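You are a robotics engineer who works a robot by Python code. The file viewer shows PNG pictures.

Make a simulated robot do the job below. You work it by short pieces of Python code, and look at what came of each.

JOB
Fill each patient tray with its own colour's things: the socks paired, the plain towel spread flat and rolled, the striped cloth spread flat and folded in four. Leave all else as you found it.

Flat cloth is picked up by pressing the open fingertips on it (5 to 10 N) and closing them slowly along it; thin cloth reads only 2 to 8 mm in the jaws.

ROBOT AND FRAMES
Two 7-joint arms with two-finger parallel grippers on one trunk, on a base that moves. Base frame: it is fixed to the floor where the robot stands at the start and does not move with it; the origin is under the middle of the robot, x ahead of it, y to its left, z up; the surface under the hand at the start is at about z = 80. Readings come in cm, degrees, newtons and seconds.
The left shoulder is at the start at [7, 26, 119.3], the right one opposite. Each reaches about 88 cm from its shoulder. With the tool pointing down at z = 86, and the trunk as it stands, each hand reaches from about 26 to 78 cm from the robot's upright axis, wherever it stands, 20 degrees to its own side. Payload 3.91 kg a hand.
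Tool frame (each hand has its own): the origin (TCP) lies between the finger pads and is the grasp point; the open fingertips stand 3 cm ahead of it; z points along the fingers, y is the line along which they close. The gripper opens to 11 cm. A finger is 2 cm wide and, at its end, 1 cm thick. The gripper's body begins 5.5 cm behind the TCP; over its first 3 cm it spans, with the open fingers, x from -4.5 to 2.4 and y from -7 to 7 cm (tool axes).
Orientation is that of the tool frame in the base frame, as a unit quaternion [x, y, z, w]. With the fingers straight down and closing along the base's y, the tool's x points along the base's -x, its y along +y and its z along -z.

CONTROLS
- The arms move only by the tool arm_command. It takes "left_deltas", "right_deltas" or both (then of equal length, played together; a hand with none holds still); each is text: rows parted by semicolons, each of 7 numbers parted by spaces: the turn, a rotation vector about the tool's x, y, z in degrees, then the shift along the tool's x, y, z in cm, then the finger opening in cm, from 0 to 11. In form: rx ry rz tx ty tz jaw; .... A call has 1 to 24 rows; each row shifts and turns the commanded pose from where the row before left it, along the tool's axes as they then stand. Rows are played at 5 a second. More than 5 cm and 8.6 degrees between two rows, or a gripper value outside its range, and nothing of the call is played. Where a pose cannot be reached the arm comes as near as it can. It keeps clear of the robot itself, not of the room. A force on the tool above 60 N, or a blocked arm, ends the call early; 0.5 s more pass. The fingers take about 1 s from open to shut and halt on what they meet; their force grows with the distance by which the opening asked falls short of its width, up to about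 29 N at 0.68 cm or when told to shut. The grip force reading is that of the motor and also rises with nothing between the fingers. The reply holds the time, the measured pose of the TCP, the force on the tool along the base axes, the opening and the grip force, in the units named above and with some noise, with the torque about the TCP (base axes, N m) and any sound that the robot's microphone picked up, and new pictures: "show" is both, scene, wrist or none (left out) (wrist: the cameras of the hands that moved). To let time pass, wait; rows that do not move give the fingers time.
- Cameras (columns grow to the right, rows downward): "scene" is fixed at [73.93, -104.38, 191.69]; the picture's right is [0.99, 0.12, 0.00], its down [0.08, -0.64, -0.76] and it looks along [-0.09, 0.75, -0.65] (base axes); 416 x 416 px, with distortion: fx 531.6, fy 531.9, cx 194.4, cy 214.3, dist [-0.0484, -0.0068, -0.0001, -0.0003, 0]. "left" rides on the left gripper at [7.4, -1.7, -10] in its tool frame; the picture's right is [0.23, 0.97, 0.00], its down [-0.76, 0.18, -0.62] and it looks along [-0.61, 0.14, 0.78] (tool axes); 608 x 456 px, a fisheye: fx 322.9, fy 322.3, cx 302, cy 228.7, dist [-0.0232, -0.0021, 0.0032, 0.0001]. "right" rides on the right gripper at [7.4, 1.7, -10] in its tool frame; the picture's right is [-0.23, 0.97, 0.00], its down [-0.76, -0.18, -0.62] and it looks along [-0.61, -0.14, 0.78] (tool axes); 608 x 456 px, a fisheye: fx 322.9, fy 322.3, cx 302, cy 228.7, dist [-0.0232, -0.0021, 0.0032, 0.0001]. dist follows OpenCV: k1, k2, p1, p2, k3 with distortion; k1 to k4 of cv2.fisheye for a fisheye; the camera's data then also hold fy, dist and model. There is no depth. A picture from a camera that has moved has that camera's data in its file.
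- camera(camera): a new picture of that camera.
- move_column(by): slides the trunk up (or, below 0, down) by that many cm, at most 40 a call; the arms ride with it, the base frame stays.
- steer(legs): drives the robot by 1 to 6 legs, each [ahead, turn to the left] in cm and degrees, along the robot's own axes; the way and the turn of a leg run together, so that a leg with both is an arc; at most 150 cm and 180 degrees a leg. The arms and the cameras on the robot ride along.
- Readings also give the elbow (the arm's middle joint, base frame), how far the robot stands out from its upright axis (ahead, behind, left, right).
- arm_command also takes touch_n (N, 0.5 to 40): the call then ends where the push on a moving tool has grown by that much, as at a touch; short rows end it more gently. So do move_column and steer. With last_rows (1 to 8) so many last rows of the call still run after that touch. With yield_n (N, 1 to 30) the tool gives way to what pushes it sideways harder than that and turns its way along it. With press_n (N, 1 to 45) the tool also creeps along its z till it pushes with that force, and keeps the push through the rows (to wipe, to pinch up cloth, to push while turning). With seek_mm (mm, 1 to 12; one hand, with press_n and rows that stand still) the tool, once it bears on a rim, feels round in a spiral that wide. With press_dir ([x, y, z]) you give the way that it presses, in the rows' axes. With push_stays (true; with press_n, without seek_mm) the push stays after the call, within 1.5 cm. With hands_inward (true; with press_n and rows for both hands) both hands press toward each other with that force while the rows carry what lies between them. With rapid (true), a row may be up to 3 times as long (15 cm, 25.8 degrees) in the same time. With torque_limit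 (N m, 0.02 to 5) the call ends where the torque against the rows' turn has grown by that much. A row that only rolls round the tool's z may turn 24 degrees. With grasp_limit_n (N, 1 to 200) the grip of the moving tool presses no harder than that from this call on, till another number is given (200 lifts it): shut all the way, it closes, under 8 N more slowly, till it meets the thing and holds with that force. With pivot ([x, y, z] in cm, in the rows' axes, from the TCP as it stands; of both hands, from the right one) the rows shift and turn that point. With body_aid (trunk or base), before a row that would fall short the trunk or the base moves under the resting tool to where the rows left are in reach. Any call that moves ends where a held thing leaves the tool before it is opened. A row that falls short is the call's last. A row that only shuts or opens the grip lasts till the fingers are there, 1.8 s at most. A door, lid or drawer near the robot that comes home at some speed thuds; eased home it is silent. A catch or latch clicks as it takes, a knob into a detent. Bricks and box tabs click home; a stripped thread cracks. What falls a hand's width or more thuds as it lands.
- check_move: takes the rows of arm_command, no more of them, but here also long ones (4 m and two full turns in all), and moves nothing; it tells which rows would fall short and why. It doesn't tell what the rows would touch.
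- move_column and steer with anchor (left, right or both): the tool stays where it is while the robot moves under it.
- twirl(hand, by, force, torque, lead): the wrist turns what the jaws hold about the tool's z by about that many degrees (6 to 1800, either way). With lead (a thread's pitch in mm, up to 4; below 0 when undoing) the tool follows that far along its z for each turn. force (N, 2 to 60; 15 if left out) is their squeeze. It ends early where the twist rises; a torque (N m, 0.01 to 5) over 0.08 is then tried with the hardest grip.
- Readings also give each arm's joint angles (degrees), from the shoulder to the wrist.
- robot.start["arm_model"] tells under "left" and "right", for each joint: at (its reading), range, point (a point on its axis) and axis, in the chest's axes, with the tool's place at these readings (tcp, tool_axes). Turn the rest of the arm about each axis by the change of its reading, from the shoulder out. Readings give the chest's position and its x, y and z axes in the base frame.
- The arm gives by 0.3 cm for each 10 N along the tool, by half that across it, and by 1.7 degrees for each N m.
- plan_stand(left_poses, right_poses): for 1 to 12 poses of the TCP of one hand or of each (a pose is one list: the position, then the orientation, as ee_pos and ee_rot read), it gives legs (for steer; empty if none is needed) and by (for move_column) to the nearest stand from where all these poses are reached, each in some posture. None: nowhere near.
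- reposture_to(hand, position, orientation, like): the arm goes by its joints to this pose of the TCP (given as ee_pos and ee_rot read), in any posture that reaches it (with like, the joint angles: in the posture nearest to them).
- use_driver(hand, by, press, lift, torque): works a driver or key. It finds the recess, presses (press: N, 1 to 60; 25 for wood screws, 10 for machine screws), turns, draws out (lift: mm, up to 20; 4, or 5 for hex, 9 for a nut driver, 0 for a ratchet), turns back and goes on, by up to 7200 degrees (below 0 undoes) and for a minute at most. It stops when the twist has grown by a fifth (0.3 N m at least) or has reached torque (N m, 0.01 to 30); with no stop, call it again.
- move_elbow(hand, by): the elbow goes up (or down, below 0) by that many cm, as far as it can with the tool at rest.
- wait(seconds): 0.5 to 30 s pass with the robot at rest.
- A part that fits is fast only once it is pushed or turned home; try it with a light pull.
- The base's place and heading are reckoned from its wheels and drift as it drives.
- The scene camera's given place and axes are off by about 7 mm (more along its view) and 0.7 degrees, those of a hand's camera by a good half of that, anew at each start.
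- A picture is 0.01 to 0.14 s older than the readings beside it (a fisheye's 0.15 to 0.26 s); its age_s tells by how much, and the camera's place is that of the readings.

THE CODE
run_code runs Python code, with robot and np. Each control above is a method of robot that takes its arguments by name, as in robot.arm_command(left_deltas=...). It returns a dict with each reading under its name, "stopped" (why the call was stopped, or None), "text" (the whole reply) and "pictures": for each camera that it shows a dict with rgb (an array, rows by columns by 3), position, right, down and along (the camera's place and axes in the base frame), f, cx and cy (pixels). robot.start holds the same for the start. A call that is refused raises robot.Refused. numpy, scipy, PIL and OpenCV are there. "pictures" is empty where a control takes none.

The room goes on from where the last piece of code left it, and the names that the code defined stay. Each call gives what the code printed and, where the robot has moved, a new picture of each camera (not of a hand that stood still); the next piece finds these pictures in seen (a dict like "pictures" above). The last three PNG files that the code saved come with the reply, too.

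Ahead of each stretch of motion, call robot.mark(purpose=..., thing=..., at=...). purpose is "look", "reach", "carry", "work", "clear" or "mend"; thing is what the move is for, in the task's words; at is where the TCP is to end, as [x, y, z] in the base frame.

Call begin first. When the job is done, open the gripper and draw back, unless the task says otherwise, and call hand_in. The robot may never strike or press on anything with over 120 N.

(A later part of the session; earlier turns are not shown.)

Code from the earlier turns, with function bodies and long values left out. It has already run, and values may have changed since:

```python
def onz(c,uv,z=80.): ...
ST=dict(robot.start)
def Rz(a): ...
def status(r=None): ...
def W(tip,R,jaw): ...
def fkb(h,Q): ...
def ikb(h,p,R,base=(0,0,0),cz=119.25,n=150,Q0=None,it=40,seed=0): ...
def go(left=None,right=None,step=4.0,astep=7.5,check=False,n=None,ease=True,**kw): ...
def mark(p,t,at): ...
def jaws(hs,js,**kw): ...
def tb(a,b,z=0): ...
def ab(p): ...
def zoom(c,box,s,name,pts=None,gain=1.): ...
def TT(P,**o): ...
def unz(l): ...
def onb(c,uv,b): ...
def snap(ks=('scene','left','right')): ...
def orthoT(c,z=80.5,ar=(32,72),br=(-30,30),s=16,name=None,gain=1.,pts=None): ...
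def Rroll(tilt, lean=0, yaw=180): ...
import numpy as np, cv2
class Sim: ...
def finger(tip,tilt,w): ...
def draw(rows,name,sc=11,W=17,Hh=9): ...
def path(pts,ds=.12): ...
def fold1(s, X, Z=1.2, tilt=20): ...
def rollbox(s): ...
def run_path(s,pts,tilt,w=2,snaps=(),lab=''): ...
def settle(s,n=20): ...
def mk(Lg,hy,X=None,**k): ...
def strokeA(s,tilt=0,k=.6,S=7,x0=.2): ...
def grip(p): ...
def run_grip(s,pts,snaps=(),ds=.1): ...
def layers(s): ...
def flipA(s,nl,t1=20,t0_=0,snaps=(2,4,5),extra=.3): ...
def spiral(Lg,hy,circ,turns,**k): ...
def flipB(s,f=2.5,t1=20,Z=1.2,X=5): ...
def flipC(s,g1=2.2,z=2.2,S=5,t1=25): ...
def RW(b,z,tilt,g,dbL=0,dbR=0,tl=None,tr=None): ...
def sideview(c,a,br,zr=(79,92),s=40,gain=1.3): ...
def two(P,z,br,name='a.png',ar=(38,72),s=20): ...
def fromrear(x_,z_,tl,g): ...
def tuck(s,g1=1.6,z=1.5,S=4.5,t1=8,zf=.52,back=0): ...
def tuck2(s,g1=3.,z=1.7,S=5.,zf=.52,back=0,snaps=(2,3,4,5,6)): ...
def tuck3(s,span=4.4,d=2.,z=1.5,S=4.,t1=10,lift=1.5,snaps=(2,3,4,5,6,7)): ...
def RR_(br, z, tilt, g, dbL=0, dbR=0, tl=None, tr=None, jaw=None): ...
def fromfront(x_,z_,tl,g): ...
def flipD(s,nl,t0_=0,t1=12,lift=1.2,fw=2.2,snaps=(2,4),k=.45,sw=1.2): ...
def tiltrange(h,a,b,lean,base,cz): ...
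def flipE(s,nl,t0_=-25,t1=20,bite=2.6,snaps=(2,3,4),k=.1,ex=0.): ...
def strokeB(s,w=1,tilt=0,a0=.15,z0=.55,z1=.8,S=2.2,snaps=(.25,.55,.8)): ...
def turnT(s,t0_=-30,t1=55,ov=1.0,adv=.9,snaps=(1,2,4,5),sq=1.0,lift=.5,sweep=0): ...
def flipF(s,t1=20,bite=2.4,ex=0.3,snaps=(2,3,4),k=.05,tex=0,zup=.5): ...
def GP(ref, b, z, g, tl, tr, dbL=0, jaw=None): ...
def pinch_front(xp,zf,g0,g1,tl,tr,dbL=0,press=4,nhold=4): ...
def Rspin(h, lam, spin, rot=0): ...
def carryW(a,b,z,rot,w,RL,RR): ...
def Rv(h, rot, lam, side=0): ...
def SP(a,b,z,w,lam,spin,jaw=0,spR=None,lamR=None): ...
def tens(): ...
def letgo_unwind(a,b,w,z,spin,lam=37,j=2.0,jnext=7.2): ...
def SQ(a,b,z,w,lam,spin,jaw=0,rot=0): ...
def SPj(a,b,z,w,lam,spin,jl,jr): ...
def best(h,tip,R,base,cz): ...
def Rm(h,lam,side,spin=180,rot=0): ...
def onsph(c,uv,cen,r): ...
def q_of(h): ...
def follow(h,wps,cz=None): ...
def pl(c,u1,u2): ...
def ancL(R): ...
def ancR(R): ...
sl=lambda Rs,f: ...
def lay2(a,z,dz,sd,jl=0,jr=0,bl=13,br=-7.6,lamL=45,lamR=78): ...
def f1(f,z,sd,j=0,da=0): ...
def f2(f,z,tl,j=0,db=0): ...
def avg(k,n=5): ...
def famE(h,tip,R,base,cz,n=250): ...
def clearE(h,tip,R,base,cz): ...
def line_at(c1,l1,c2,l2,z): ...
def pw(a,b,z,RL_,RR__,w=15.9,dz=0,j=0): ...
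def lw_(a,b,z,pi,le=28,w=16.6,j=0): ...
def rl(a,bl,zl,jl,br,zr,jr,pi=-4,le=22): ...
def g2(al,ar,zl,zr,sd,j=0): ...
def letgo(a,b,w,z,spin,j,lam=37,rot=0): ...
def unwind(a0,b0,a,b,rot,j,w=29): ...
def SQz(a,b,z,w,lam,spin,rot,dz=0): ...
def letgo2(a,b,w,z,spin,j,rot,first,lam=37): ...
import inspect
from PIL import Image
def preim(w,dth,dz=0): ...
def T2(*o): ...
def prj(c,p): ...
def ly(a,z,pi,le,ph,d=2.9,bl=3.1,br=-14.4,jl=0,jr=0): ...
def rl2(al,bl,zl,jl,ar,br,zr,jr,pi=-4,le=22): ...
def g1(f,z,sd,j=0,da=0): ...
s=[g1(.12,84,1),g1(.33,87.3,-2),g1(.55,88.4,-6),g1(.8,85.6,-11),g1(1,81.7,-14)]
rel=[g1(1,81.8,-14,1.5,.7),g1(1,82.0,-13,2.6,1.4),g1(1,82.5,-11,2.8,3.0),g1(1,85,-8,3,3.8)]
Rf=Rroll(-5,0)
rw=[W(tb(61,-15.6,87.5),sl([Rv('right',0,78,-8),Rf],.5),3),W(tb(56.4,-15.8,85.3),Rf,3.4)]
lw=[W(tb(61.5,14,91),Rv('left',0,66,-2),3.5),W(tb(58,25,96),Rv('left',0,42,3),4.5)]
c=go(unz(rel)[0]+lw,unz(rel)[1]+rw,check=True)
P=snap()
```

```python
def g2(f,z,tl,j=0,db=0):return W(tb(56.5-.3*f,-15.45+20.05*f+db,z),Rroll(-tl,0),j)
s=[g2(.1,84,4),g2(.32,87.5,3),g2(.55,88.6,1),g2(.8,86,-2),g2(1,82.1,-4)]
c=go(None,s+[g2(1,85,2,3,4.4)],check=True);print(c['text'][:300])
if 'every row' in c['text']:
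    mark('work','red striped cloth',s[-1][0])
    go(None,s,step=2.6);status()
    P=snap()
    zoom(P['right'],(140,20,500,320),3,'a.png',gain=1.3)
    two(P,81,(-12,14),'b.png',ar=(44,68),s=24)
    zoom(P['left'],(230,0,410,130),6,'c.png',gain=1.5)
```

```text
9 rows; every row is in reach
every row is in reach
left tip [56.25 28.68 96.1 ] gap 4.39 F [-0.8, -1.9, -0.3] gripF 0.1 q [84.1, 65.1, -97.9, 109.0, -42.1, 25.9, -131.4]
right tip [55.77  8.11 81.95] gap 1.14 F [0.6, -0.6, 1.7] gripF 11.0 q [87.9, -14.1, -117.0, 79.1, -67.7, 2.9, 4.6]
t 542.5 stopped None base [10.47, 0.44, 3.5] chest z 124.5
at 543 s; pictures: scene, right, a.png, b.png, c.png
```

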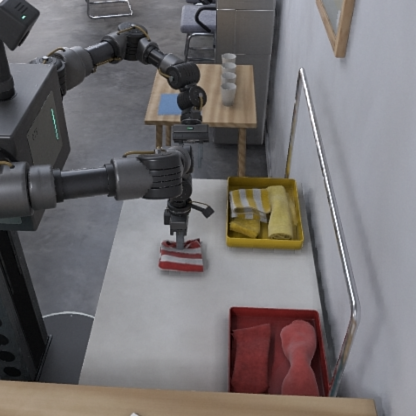

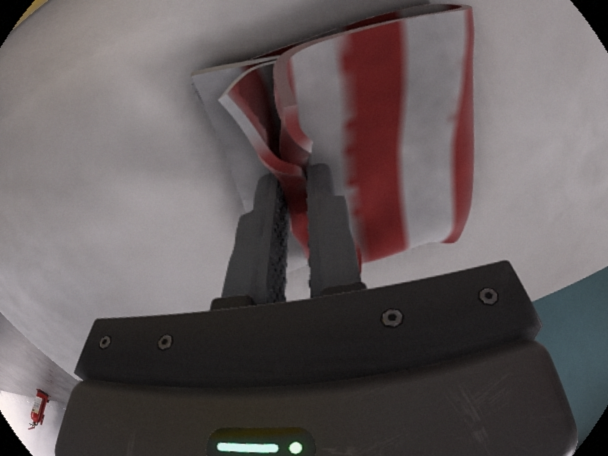

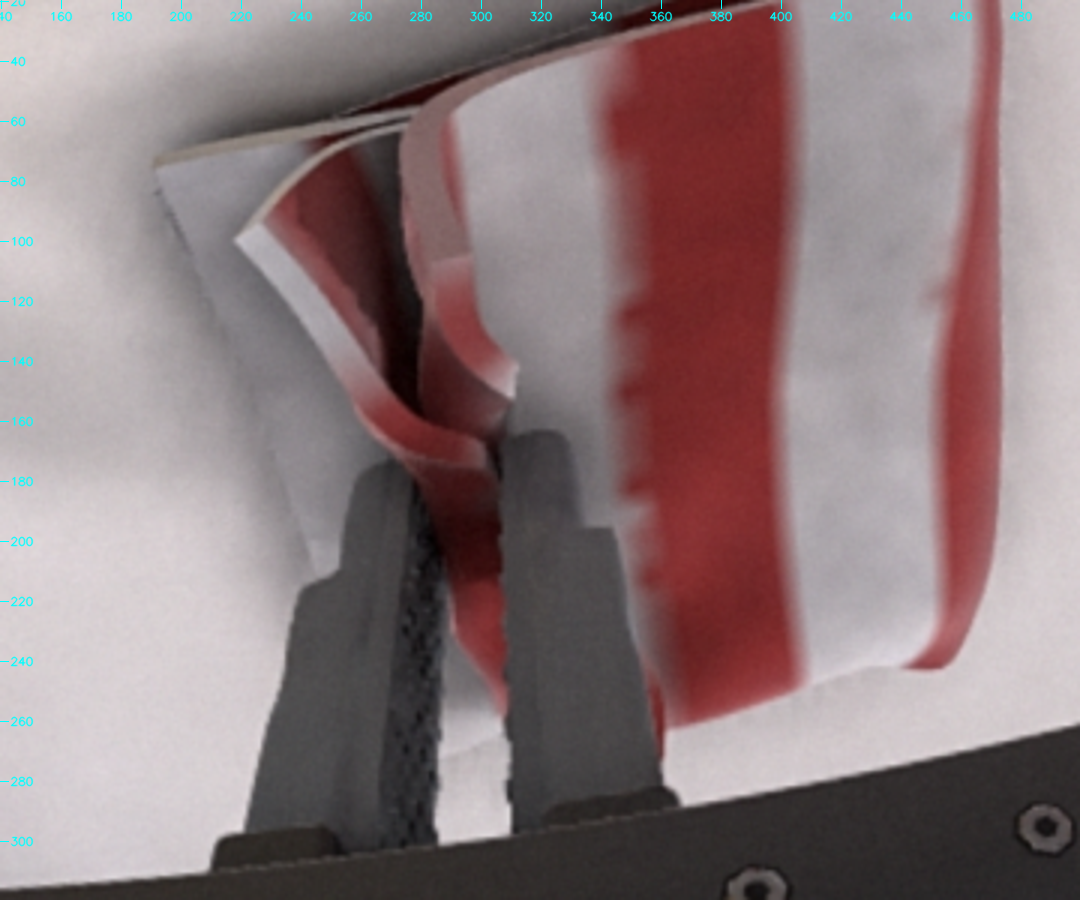

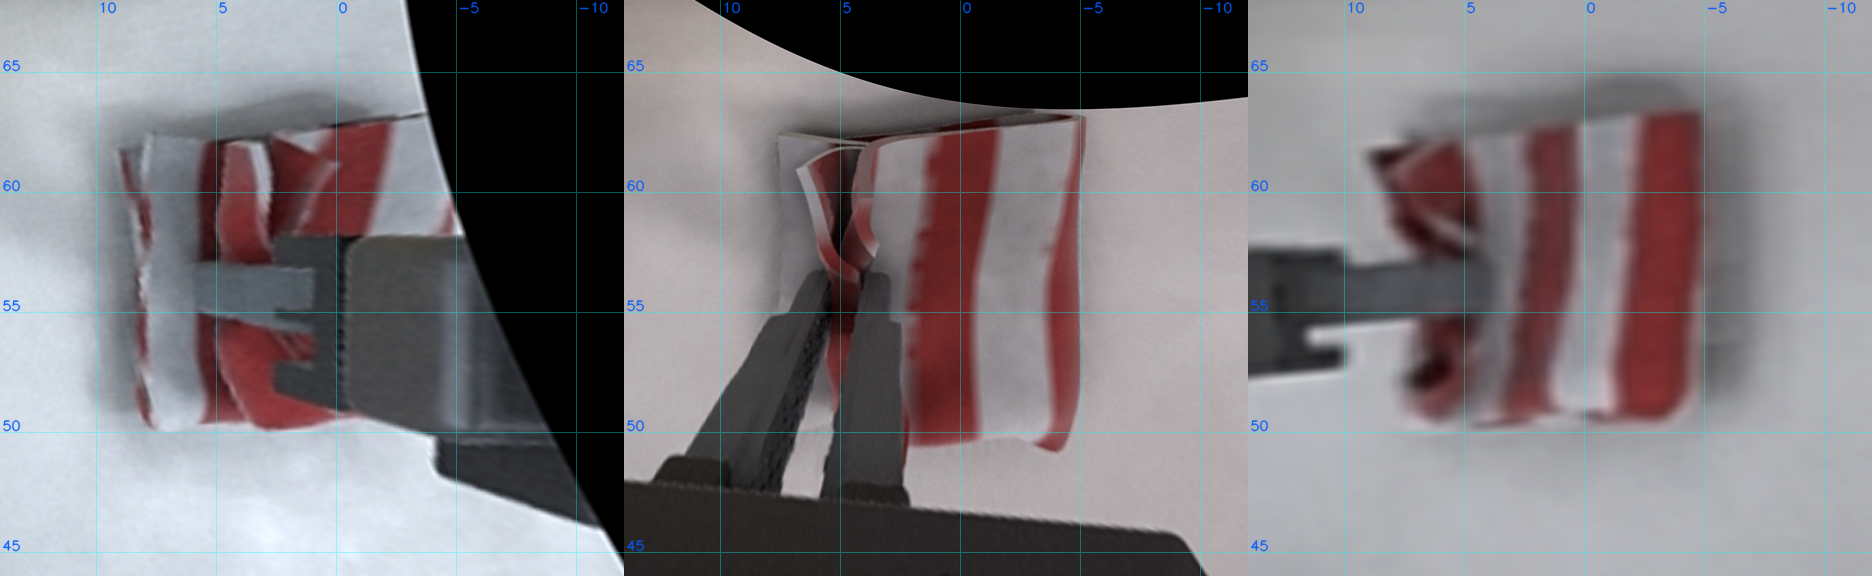

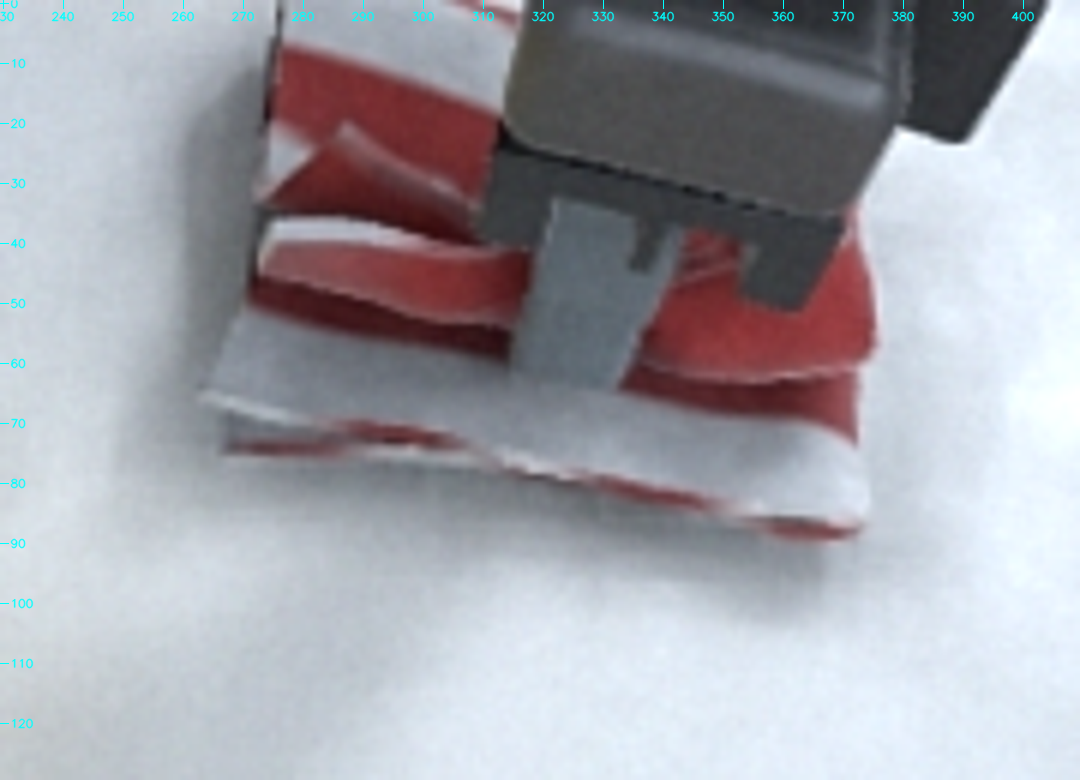

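```python
rel=[g2(1,82.3,-4,1.9,1.0),g2(1,82.5,-3,3.0,1.9),g2(1,82.8,-1,3.2,3.2),g2(1,83.3,1,3.4,4.6)]
Rs_=Rroll(-14,0)
hov=[g2(1,86,3,3.6,4.4),W(tb(56.6,2,87.3),Rroll(-9,0),4),W(tb(56.6,-3.5,86.3),Rs_,4.2)]
c=go(None,rel+hov,check=True);print(c['text'][:300])
if 'every row' in c['text']:
    mark('clear','red striped cloth',rel[-1][0])
    go(None,rel,n=6,ease=False)
    mark('reach','red striped cloth',hov[-1][0]);go(None,hov,step=3);status()
    P=snap()
    zoom(P['right'],(60,20,420,320),3,'a.png',gain=1.3)
    two(P,81,(-12,14),'b.png',ar=(44,68),s=24)
    zoom(P['left'],(230,0,410,130),6,'c.png',gain=1.5)
```

```text
7 rows; every row is in reach
every row is in reach
left tip [56.25 28.72 96.08] gap 4.39 F [-0.9, -2.0, -0.4] gripF 0.0 q [84.2, 65.1, -97.9, 109.1, -42.2, 26.0, -131.3]
right tip [56.7   0.12 86.29] gap 4.15 F [0.6, -0.2, 0.3] gripF 0.0 q [89.9, 14.0, -110.4, 105.1, -56.1, -5.0, -1.0]
t 546.1 stopped None base [10.47, 0.44, 3.5] chest z 124.41
at 546 s; pictures: scene, right, a.png, b.png, c.png
```

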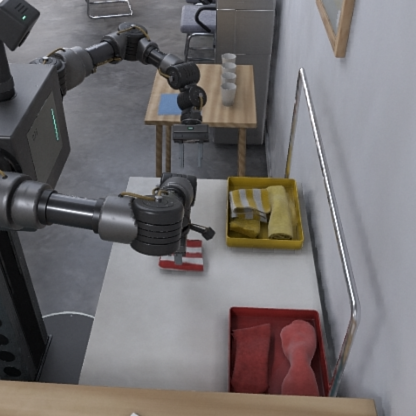

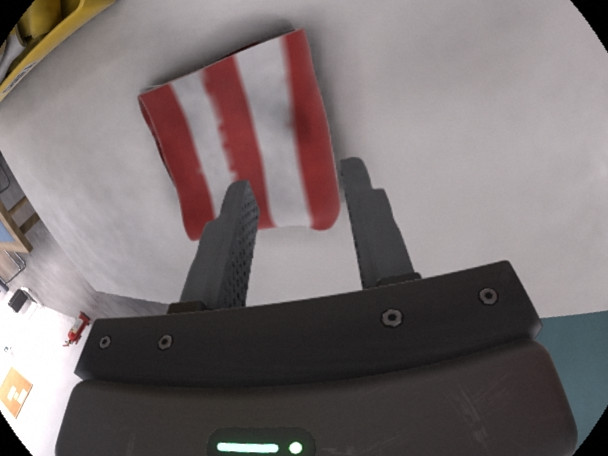

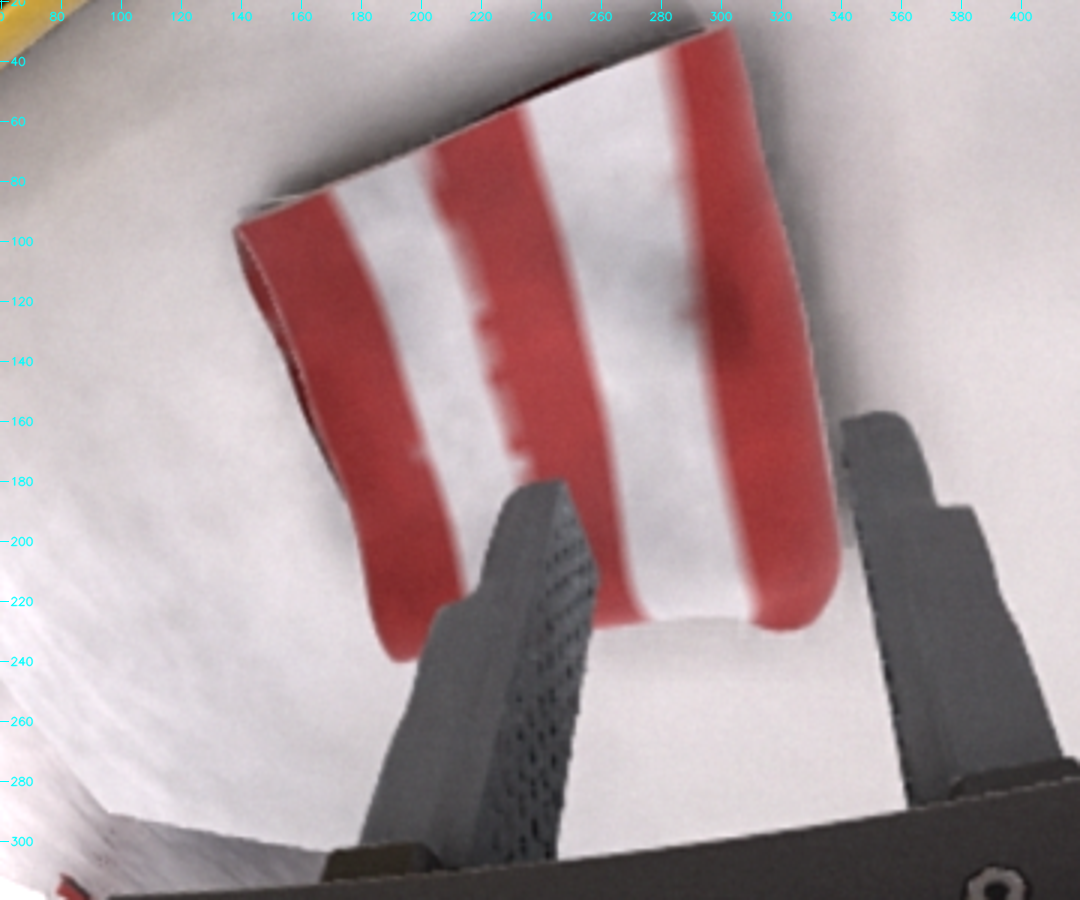

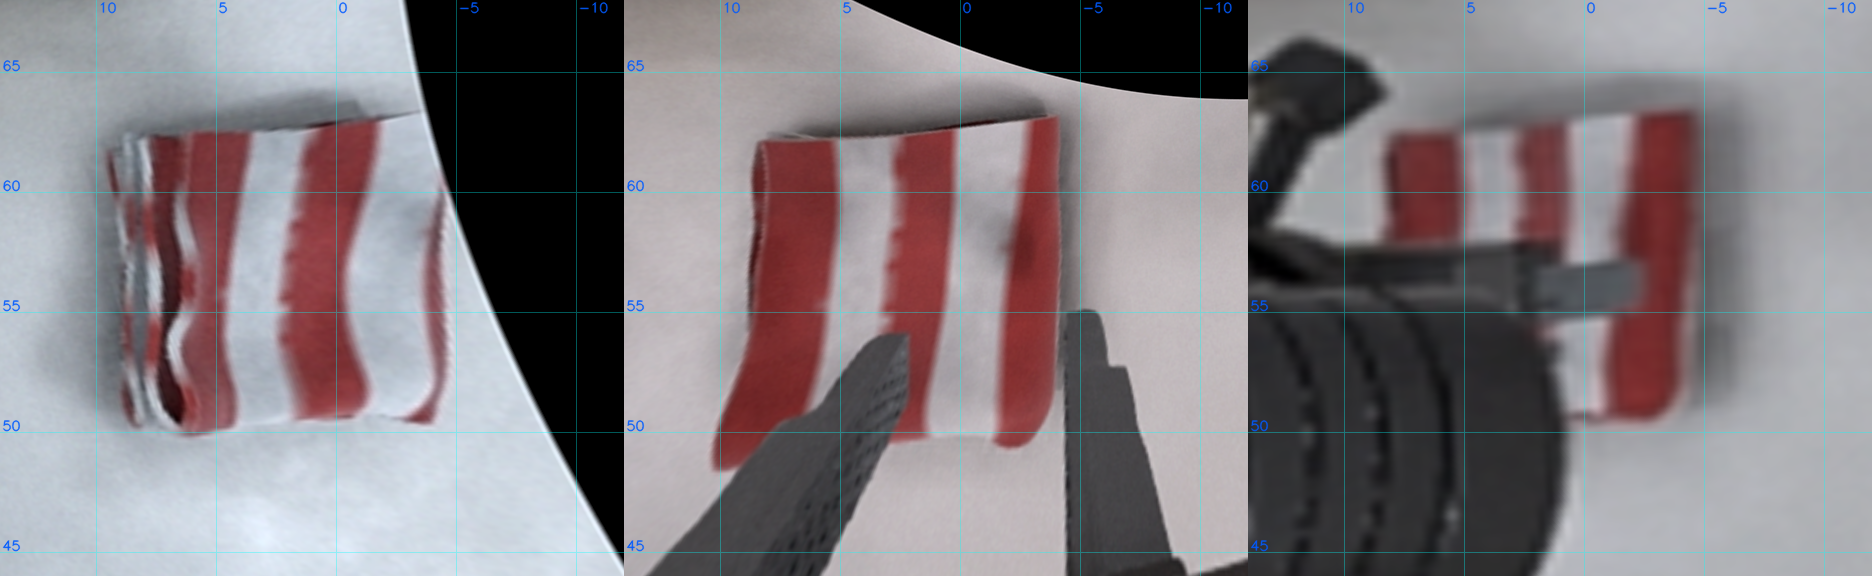

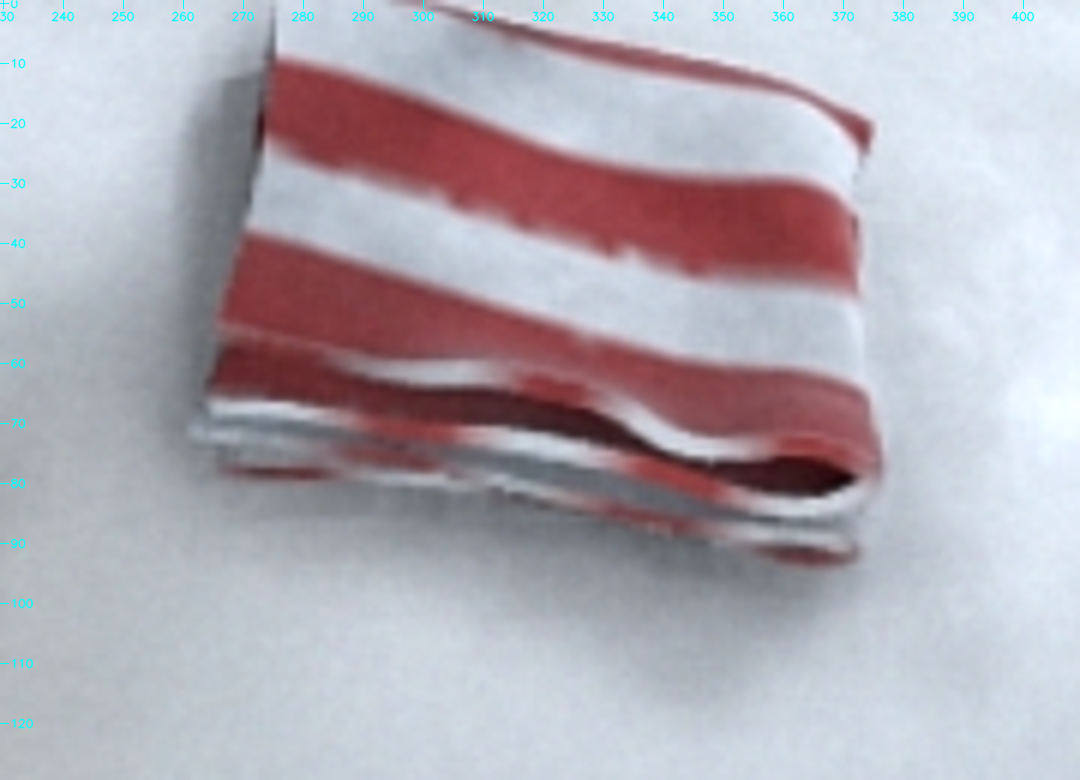

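```python
s=[W(tb(56.7,-2.7,83.2),Rs_,4.2),W(tb(56.7,-2.7,81.15),Rs_,4.2)]
mark('reach','red striped cloth',s[-1][0])
go(None,s,step=2)
jaws(['right'],[4.2]*4,press_n=5);status()
jaws(['right'],[2.6,0],press_n=5);status()
P=snap()
zoom(P['right'],(60,20,420,320),3,'a.png',gain=1.3)
zoom(P['left'],(230,0,410,130),6,'c.png',gain=1.5)
sc=[W(tb(56.7,-2.3,85),Rroll(-14,0),0),W(tb(58,-3.5,92.5),Rroll(-14,1),0),W(tb(67,-14,98),Rroll(-14,3),0),W(tb(77.9,-25.8,97),Rroll(-16,5),0)]
sd=[W(tb(77.9,-27.6,93.4),Rroll(-27,4),0),W(tb(77.9,-31.6,89.6),Rroll(-31,3),0),W(tb(77.9,-35.1,85.9),Rroll(-30,3),0),W(tb(77.9,-36.5,83.8),Rroll(-28,3),0)]
follow('right',sc+sd)
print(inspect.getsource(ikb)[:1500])
```

```text
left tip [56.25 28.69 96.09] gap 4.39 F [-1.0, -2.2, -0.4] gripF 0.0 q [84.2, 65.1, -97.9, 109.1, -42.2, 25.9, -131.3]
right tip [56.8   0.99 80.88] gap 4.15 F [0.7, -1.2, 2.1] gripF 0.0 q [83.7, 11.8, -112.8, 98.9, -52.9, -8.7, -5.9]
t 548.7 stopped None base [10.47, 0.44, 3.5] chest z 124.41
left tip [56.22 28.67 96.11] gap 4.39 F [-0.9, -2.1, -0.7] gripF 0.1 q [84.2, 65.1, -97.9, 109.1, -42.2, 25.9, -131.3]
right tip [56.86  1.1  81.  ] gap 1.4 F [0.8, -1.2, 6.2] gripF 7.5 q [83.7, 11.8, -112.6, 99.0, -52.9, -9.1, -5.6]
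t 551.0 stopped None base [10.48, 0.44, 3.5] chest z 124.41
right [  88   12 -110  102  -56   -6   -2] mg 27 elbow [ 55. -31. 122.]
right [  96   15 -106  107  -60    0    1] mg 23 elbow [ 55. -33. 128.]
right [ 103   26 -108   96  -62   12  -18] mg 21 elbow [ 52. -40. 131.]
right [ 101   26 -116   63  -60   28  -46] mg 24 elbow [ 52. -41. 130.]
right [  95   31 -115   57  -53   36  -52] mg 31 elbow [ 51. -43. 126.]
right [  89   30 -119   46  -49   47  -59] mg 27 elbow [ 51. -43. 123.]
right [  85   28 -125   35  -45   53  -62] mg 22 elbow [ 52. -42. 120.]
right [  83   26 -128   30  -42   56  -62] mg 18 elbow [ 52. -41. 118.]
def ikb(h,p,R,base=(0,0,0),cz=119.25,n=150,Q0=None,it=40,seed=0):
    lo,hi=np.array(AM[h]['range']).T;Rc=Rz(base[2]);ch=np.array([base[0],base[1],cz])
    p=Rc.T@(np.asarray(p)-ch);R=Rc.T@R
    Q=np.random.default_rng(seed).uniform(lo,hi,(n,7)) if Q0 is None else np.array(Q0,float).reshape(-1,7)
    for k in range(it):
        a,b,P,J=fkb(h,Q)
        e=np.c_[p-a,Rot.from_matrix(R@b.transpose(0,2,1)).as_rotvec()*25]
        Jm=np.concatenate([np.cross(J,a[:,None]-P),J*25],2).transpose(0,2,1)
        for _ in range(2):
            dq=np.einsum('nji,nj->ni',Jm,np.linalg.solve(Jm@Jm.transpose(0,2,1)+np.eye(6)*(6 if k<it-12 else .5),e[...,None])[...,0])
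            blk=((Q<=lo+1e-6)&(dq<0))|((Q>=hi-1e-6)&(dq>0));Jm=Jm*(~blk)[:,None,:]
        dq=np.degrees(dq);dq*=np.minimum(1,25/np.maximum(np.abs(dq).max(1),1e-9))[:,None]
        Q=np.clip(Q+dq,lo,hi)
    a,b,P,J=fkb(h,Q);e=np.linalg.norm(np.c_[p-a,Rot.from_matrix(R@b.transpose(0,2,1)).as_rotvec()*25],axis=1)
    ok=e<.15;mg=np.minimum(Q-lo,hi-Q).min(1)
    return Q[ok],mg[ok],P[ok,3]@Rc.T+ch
at 551 s; pictures: scene, right, a.png, c.png
```

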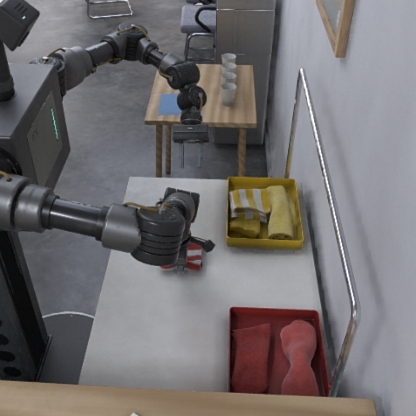

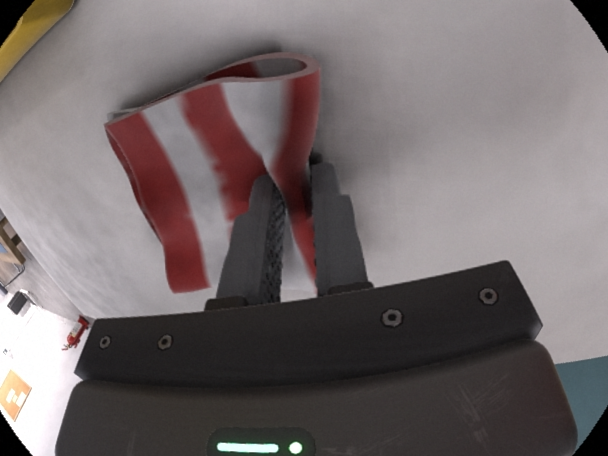

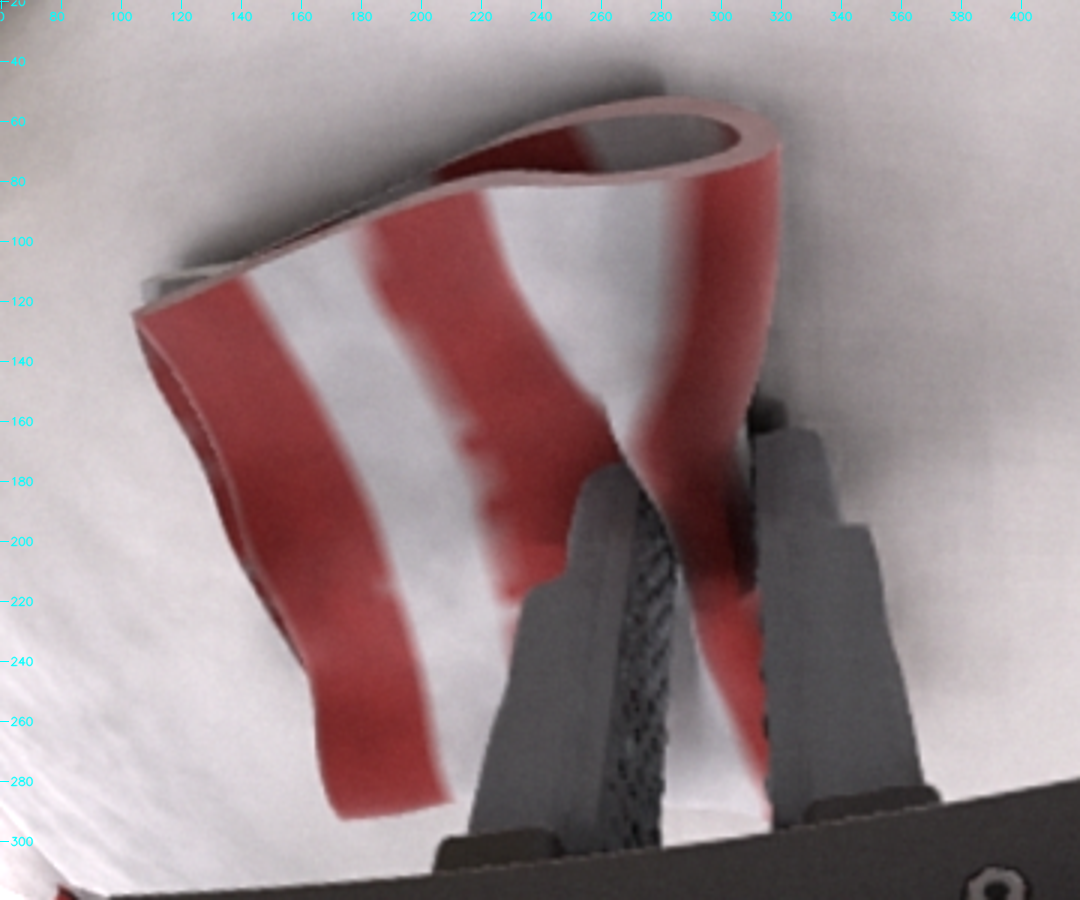

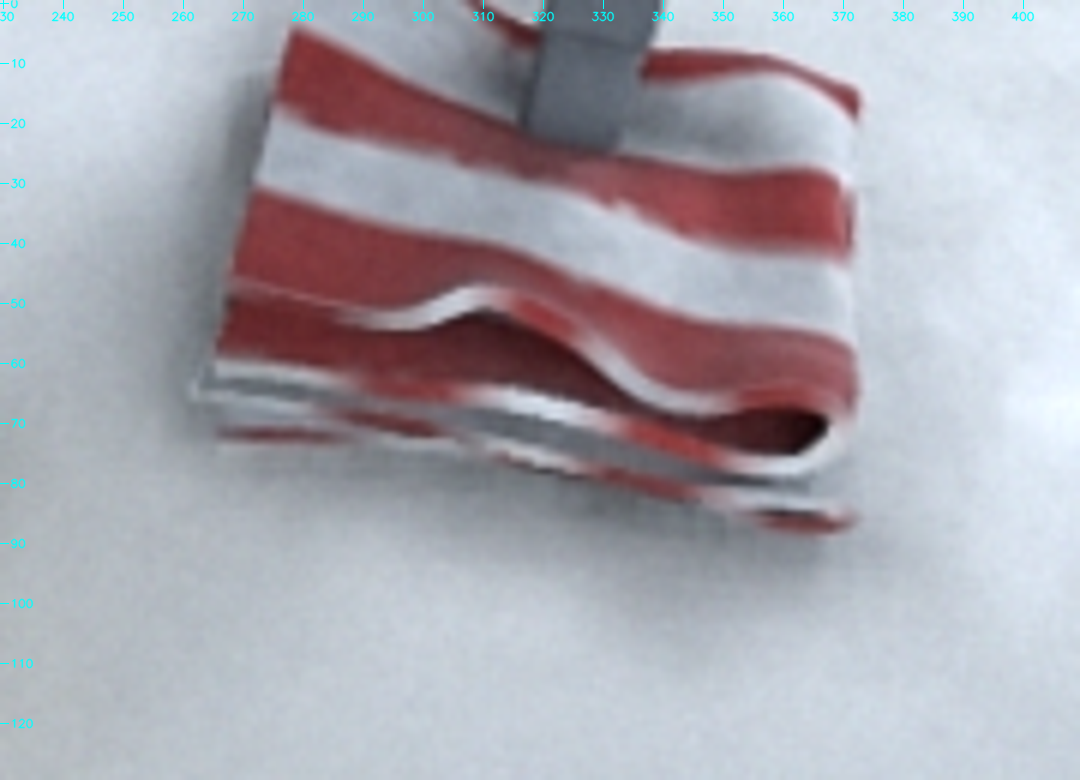

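```python
def jpts(h,q):
    bs=ST['robot x, y, heading'];a_,b_,Pp,J=fkb(h,np.array([q],float));return np.array([ab(p) for p in Pp[0]@Rz(bs[2]).T+np.array([bs[0],bs[1],ST['chest position'][2]])]).round(1)
print(jpts('right',[83,26,-128,30,-42,56,-62]))
c=go(None,sc+sd,check=True);print(c['text'][:300])
if 'every row' in c['text']:
    mark('carry','red striped cloth',sd[-1][0])
    go(None,sc,step=3);status()
    P={k:avg(k,3) for k in('scene','right')}
    zoom(P['scene'],(200,240,340,400),6,'a.png',gain=1.15)
    Image.fromarray(np.hstack([orthoT(P[k],82.7,(68,96),(-54,-14),20,gain=1.3) for k in('right','scene')])).save('b.png')
```

```text
[[ 17.4 -19.  124.4]
 [ 17.4 -26.3 124.4]
 [ 27.5 -31.3 123.2]
 [ 51.9 -40.8 118.2]
 [ 73.6 -44.  110.1]
 [ 76.9 -47.  103.8]
 [ 77.3 -44.5  98.9]]
17 rows; every row is in reach
every row is in reach
left tip [56.25 28.7  96.09] gap 4.39 F [-0.9, -1.9, -0.1] gripF 0.1 q [83.9, 65.0, -98.0, 108.9, -41.9, 25.8, -131.5]
right tip [ 79.42 -20.6   96.72] gap 1.01 F [0.5, -0.4, 0.6] gripF 11.7 q [100.4, 26.8, -115.5, 64.0, -60.6, 26.2, -46.5]
t 554.7 stopped None base [10.47, 0.44, 3.5] chest z 124.67
at 557 s; pictures: scene, right, a.png, b.png
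```

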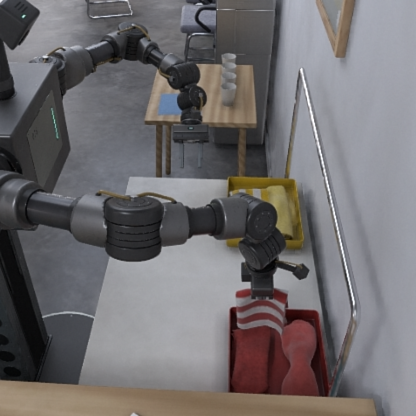

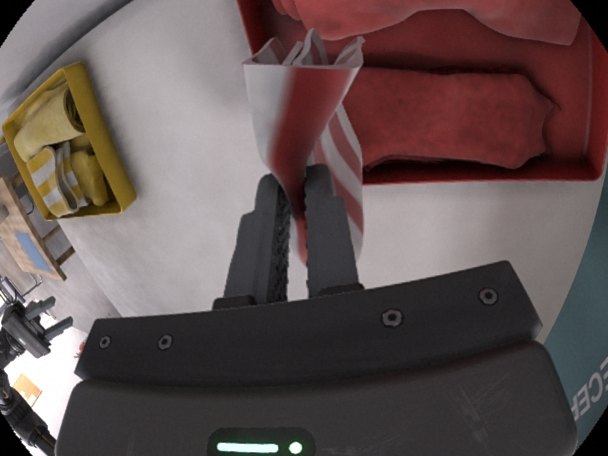

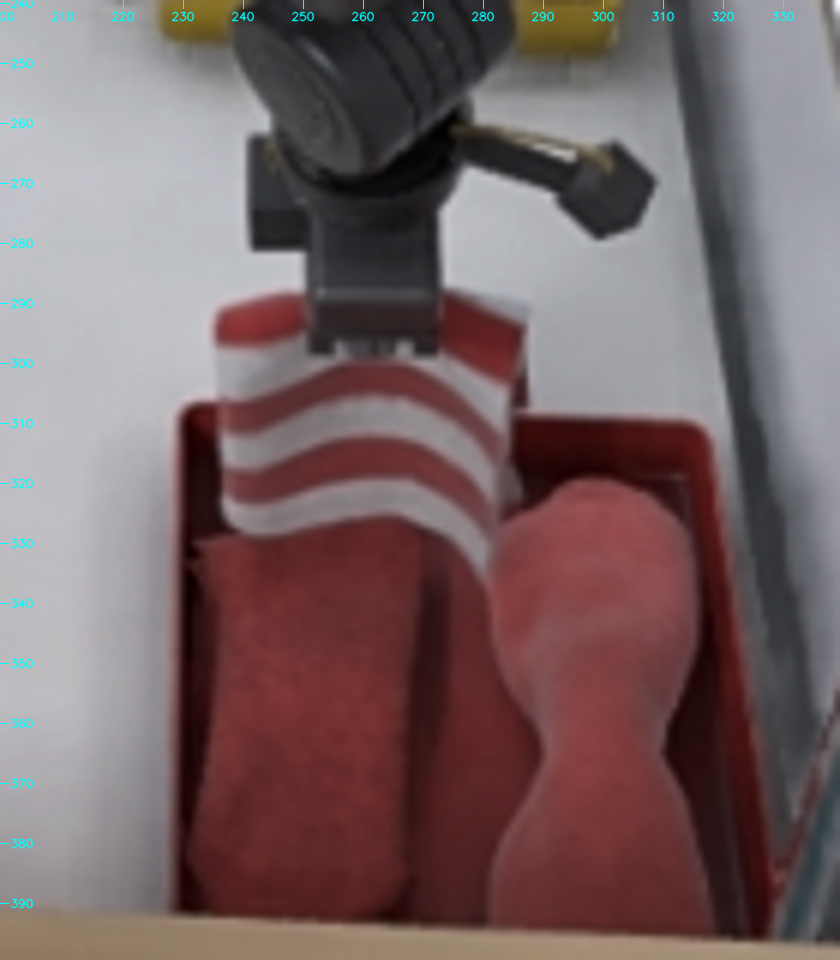

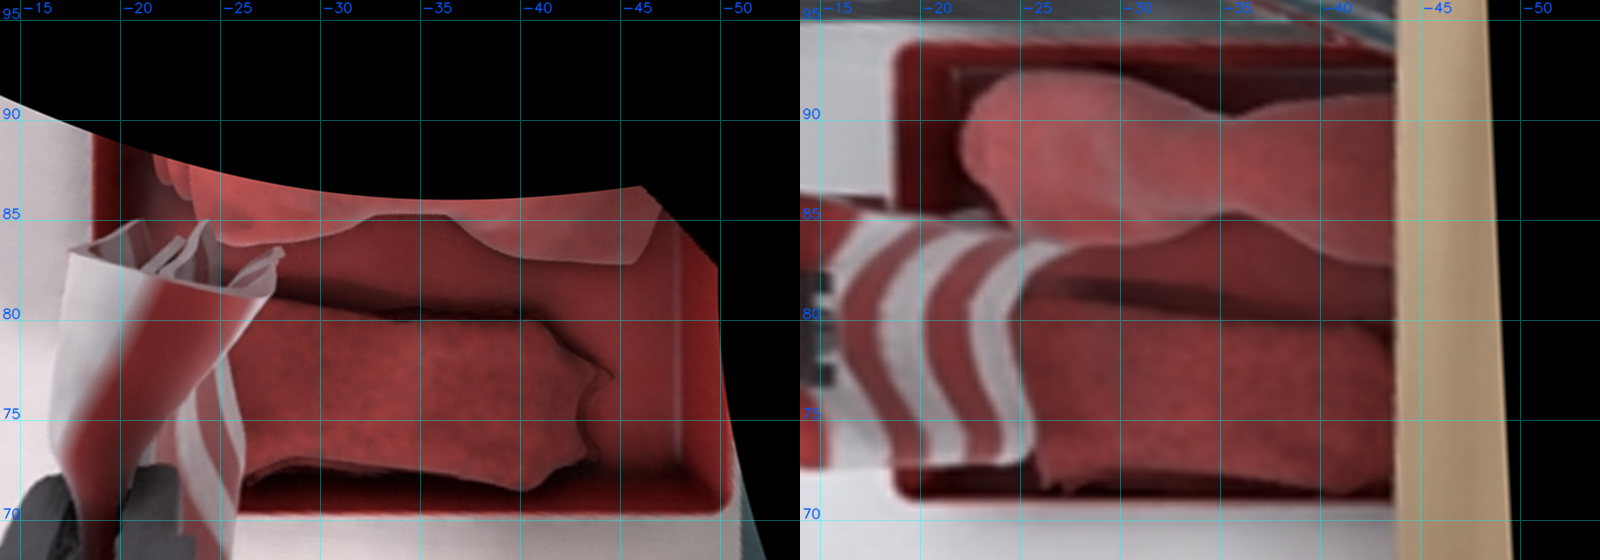

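```python
print('flare',TT(P,right=(362,38),scene=(281,336.5)))
zoom(P['right'],(230,10,400,280),4,'a.png',gain=1.4)
print('socks',TT(P,right=(370,165),scene=(232.5,329.5)))
for z in(86,87,88):print(z,ab(onz(P['scene'],(243,328.5),z)[0]),ab(onz(P['scene'],(265,325.5),z)[0]),ab(onz(P['right'],(363,235),z)[0]),ab(onz(P['right'],(343,103),z)[0]),ab(onz(P['right'],(312,30),z)[0]),ab(onz(P['right'],(275,38),z)[0]))
```

```text
flare (array([ 83.59, -28.18,  83.41]), [0.1, 0.1])
socks (array([ 72.  , -26.64,  82.91]), [0.39, 0.39])
86 [ 74.15 -28.22  86.  ] [ 79.57 -27.04  86.  ] [ 66.92 -25.91  86.  ] [ 78.99 -26.17  86.  ] [ 84.79 -25.14  86.  ] [ 84.83 -22.33  86.  ]
87 [ 74.08 -28.99  87.  ] [ 79.44 -27.82  87.  ] [ 67.68 -26.14  87.  ] [ 79.23 -26.38  87.  ] [ 84.77 -25.4   87.  ] [ 84.81 -22.71  87.  ]
88 [ 74.01 -29.76  88.  ] [ 79.32 -28.6   88.  ] [ 68.44 -26.36  88.  ] [ 79.46 -26.6   88.  ] [ 84.75 -25.66  88.  ] [ 84.79 -23.09  88.  ]
at 557 s; pictures: a.png
```

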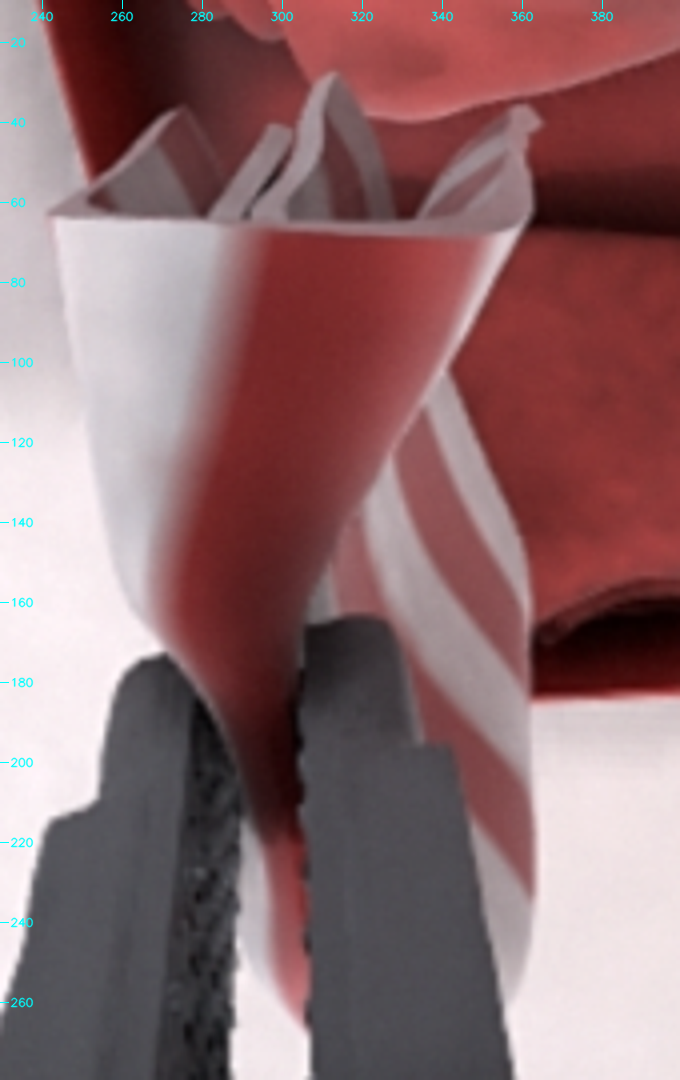

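```python
sd=[W(tb(77.5,-27.3,95.0),Rroll(-16,4),0),W(tb(77.4,-31,93.6),Rroll(-18,4),0),W(tb(77.4,-34.3,91.4),Rroll(-24,3),0),W(tb(77.4,-37,88),Rroll(-29,3),0),W(tb(77.4,-38.4,84.2),Rroll(-29,3),0)]
rel=[W(tb(77.4,-38.8,84.6),Rroll(-28,3),2.4),W(tb(77.4,-39.4,85.2),Rroll(-26,3),3.8),W(tb(77.4,-40.8,87),Rroll(-22,3),4.2)]
follow('right',sd+rel)
c=go(None,sd+rel,check=True);print(c['text'][:300])
if 'every row' in c['text']:
    mark('carry','red striped cloth',sd[-1][0])
    go(None,sd,step=2.2);status();print(jpts('right',q_of('right'))[3:])
    P={k:avg(k,3) for k in('scene','right')}
    zoom(P['scene'],(200,280,340,400),7,'a.png',gain=1.15)
    zoom(P['right'],(60,0,420,320),3,'b.png',gain=1.4)
```

```text
right [  99   27 -117   61  -59   28  -49] mg 24 elbow [ 52. -41. 129.]
right [  97   30 -118   59  -58   31  -54] mg 26 elbow [ 51. -43. 128.]
right [  93   31 -121   49  -54   41  -61] mg 26 elbow [ 51. -44. 125.]
right [  87   30 -125   37  -49   53  -65] mg 22 elbow [ 51. -43. 121.]
right [  82   27 -129   27  -42   60  -64] mg 17 elbow [ 52. -41. 118.]
right [  83   27 -130   28  -43   59  -64] mg 17 elbow [ 52. -41. 118.]
right [  84   27 -130   30  -45   56  -65] mg 17 elbow [ 52. -42. 119.]
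right [  88   28 -131   33  -49   52  -66] mg 16 elbow [ 52. -42. 121.]
8 rows; every row is in reach
every row is in reach
left tip [56.27 28.66 96.09] gap 4.39 F [-1.0, -1.9, -0.5] gripF 0.1 q [84.2, 65.1, -97.8, 109.1, -42.2, 26.0, -131.2]
right tip [ 79.65 -33.32  84.23] gap 1.01 F [0.7, -0.2, 0.2] gripF 11.3 q [83.4, 29.5, -127.5, 33.3, -42.1, 55.7, -62.7]
t 559.1 stopped None base [10.47, 0.44, 3.5] chest z 124.36
[[ 51.  -42.9 118.6]
 [ 72.5 -46.3 109.9]
 [ 75.6 -49.3 103.4]
 [ 75.9 -46.6  98.6]]
at 559 s; pictures: scene, right, a.png, b.png
```

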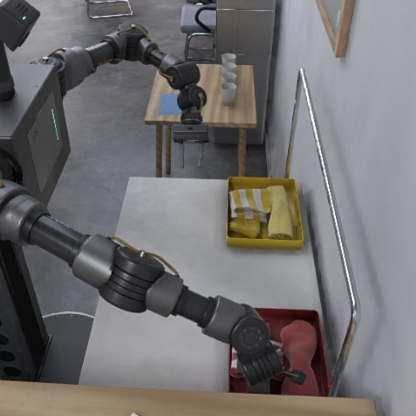

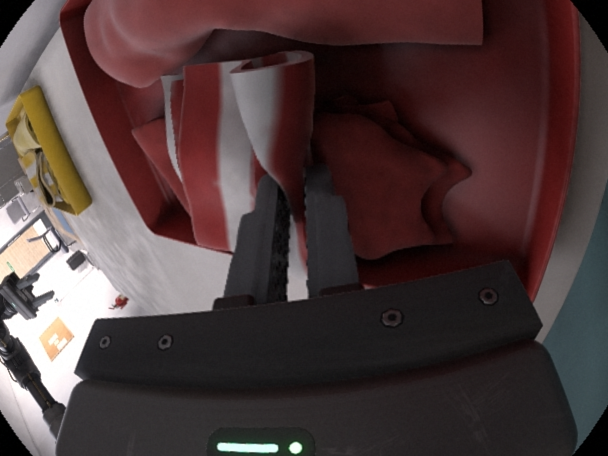

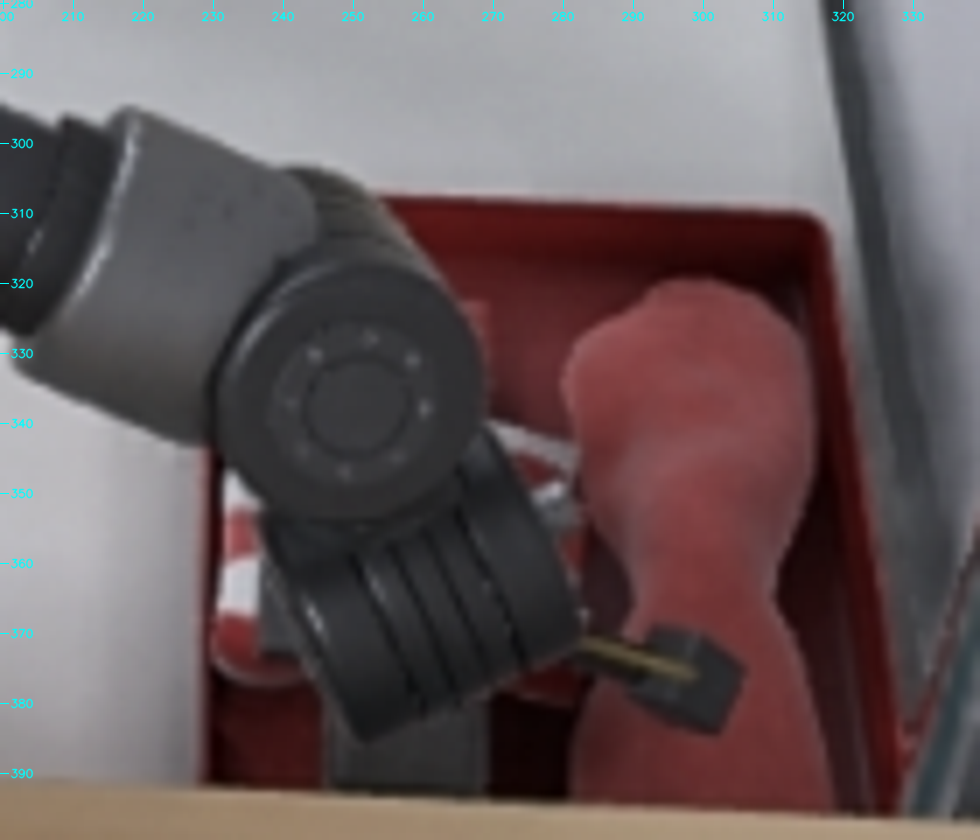

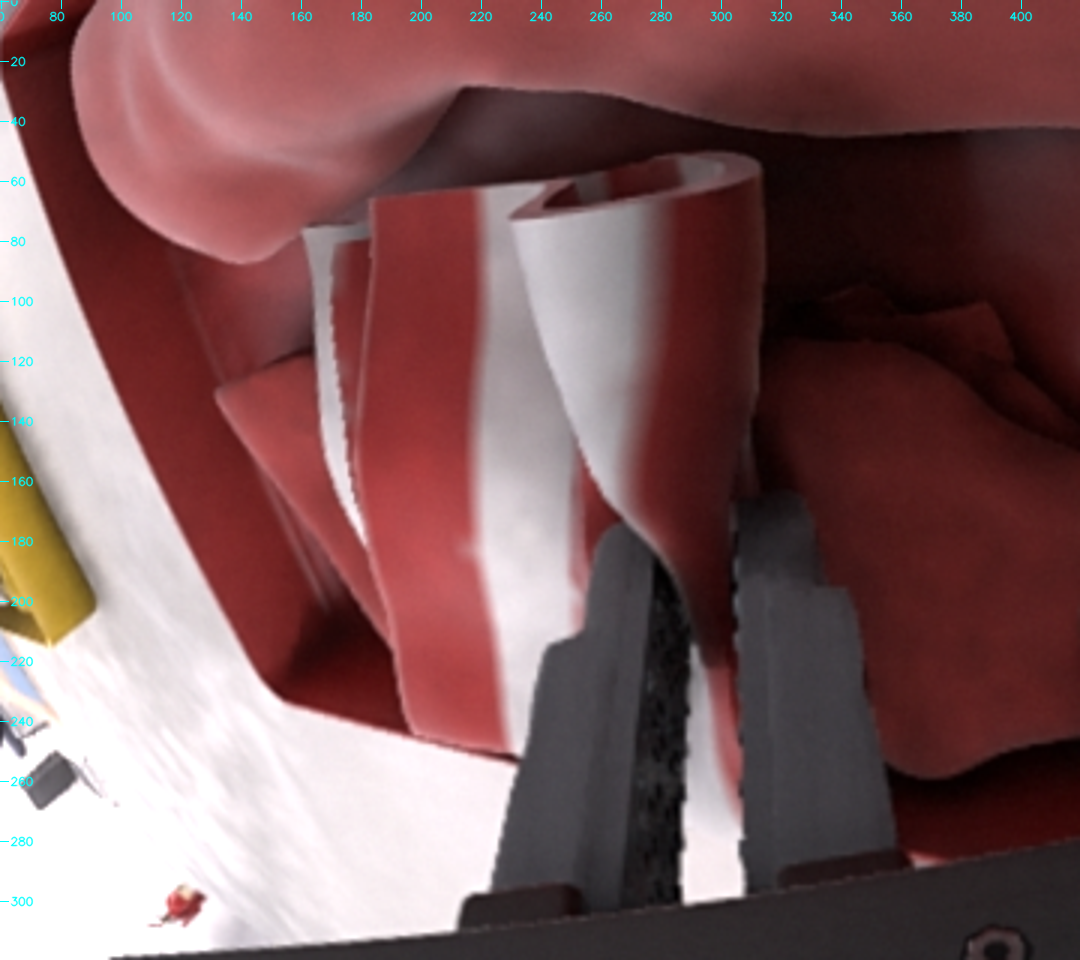

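```python
up=[W(tb(78,-39.5,91),Rroll(-12,10),4),W(tb(79.5,-36,95),Rroll(-3,22),3)]
c=go(None,rel+up,check=True);print(c['text'][:300]);follow('right',up)
if 'every row' in c['text']:
    mark('clear','red striped cloth',up[-1][0])
    go(None,rel,n=5,ease=False);go(None,up);status()
    P={k:avg(k,4) for k in('scene','right')}
    zoom(P['scene'],(200,280,340,400),7,'a.png',gain=1.15)
    zoom(P['right'],(100,0,560,300),3,'b.png',gain=1.4)
    Image.fromarray(np.hstack([orthoT(P[k],83.2,(68,96),(-54,-14),20,gain=1.3) for k in('right','scene')])).save('c.png')
```

```text
7 rows; every row is in reach
every row is in reach
right [  95   36 -119   58  -55   23  -60] mg 28 elbow [ 49. -47. 126.]
right [ 100   39 -114   78  -55   -1  -49] mg 29 elbow [ 48. -48. 128.]
left tip [56.29 28.66 96.07] gap 4.39 F [-0.9, -1.9, -0.3] gripF 0.0 q [84.2, 65.1, -97.9, 109.1, -42.2, 26.0, -131.2]
right tip [ 81.74 -30.71  94.98] gap 3.12 F [0.7, -0.4, 0.4] gripF 0.2 q [102.1, 38.4, -119.2, 79.1, -52.4, 0.6, -46.6]
t 562.1 stopped None base [10.47, 0.44, 3.5] chest z 124.36
at 562 s; pictures: scene, right, a.png, b.png, c.png
```

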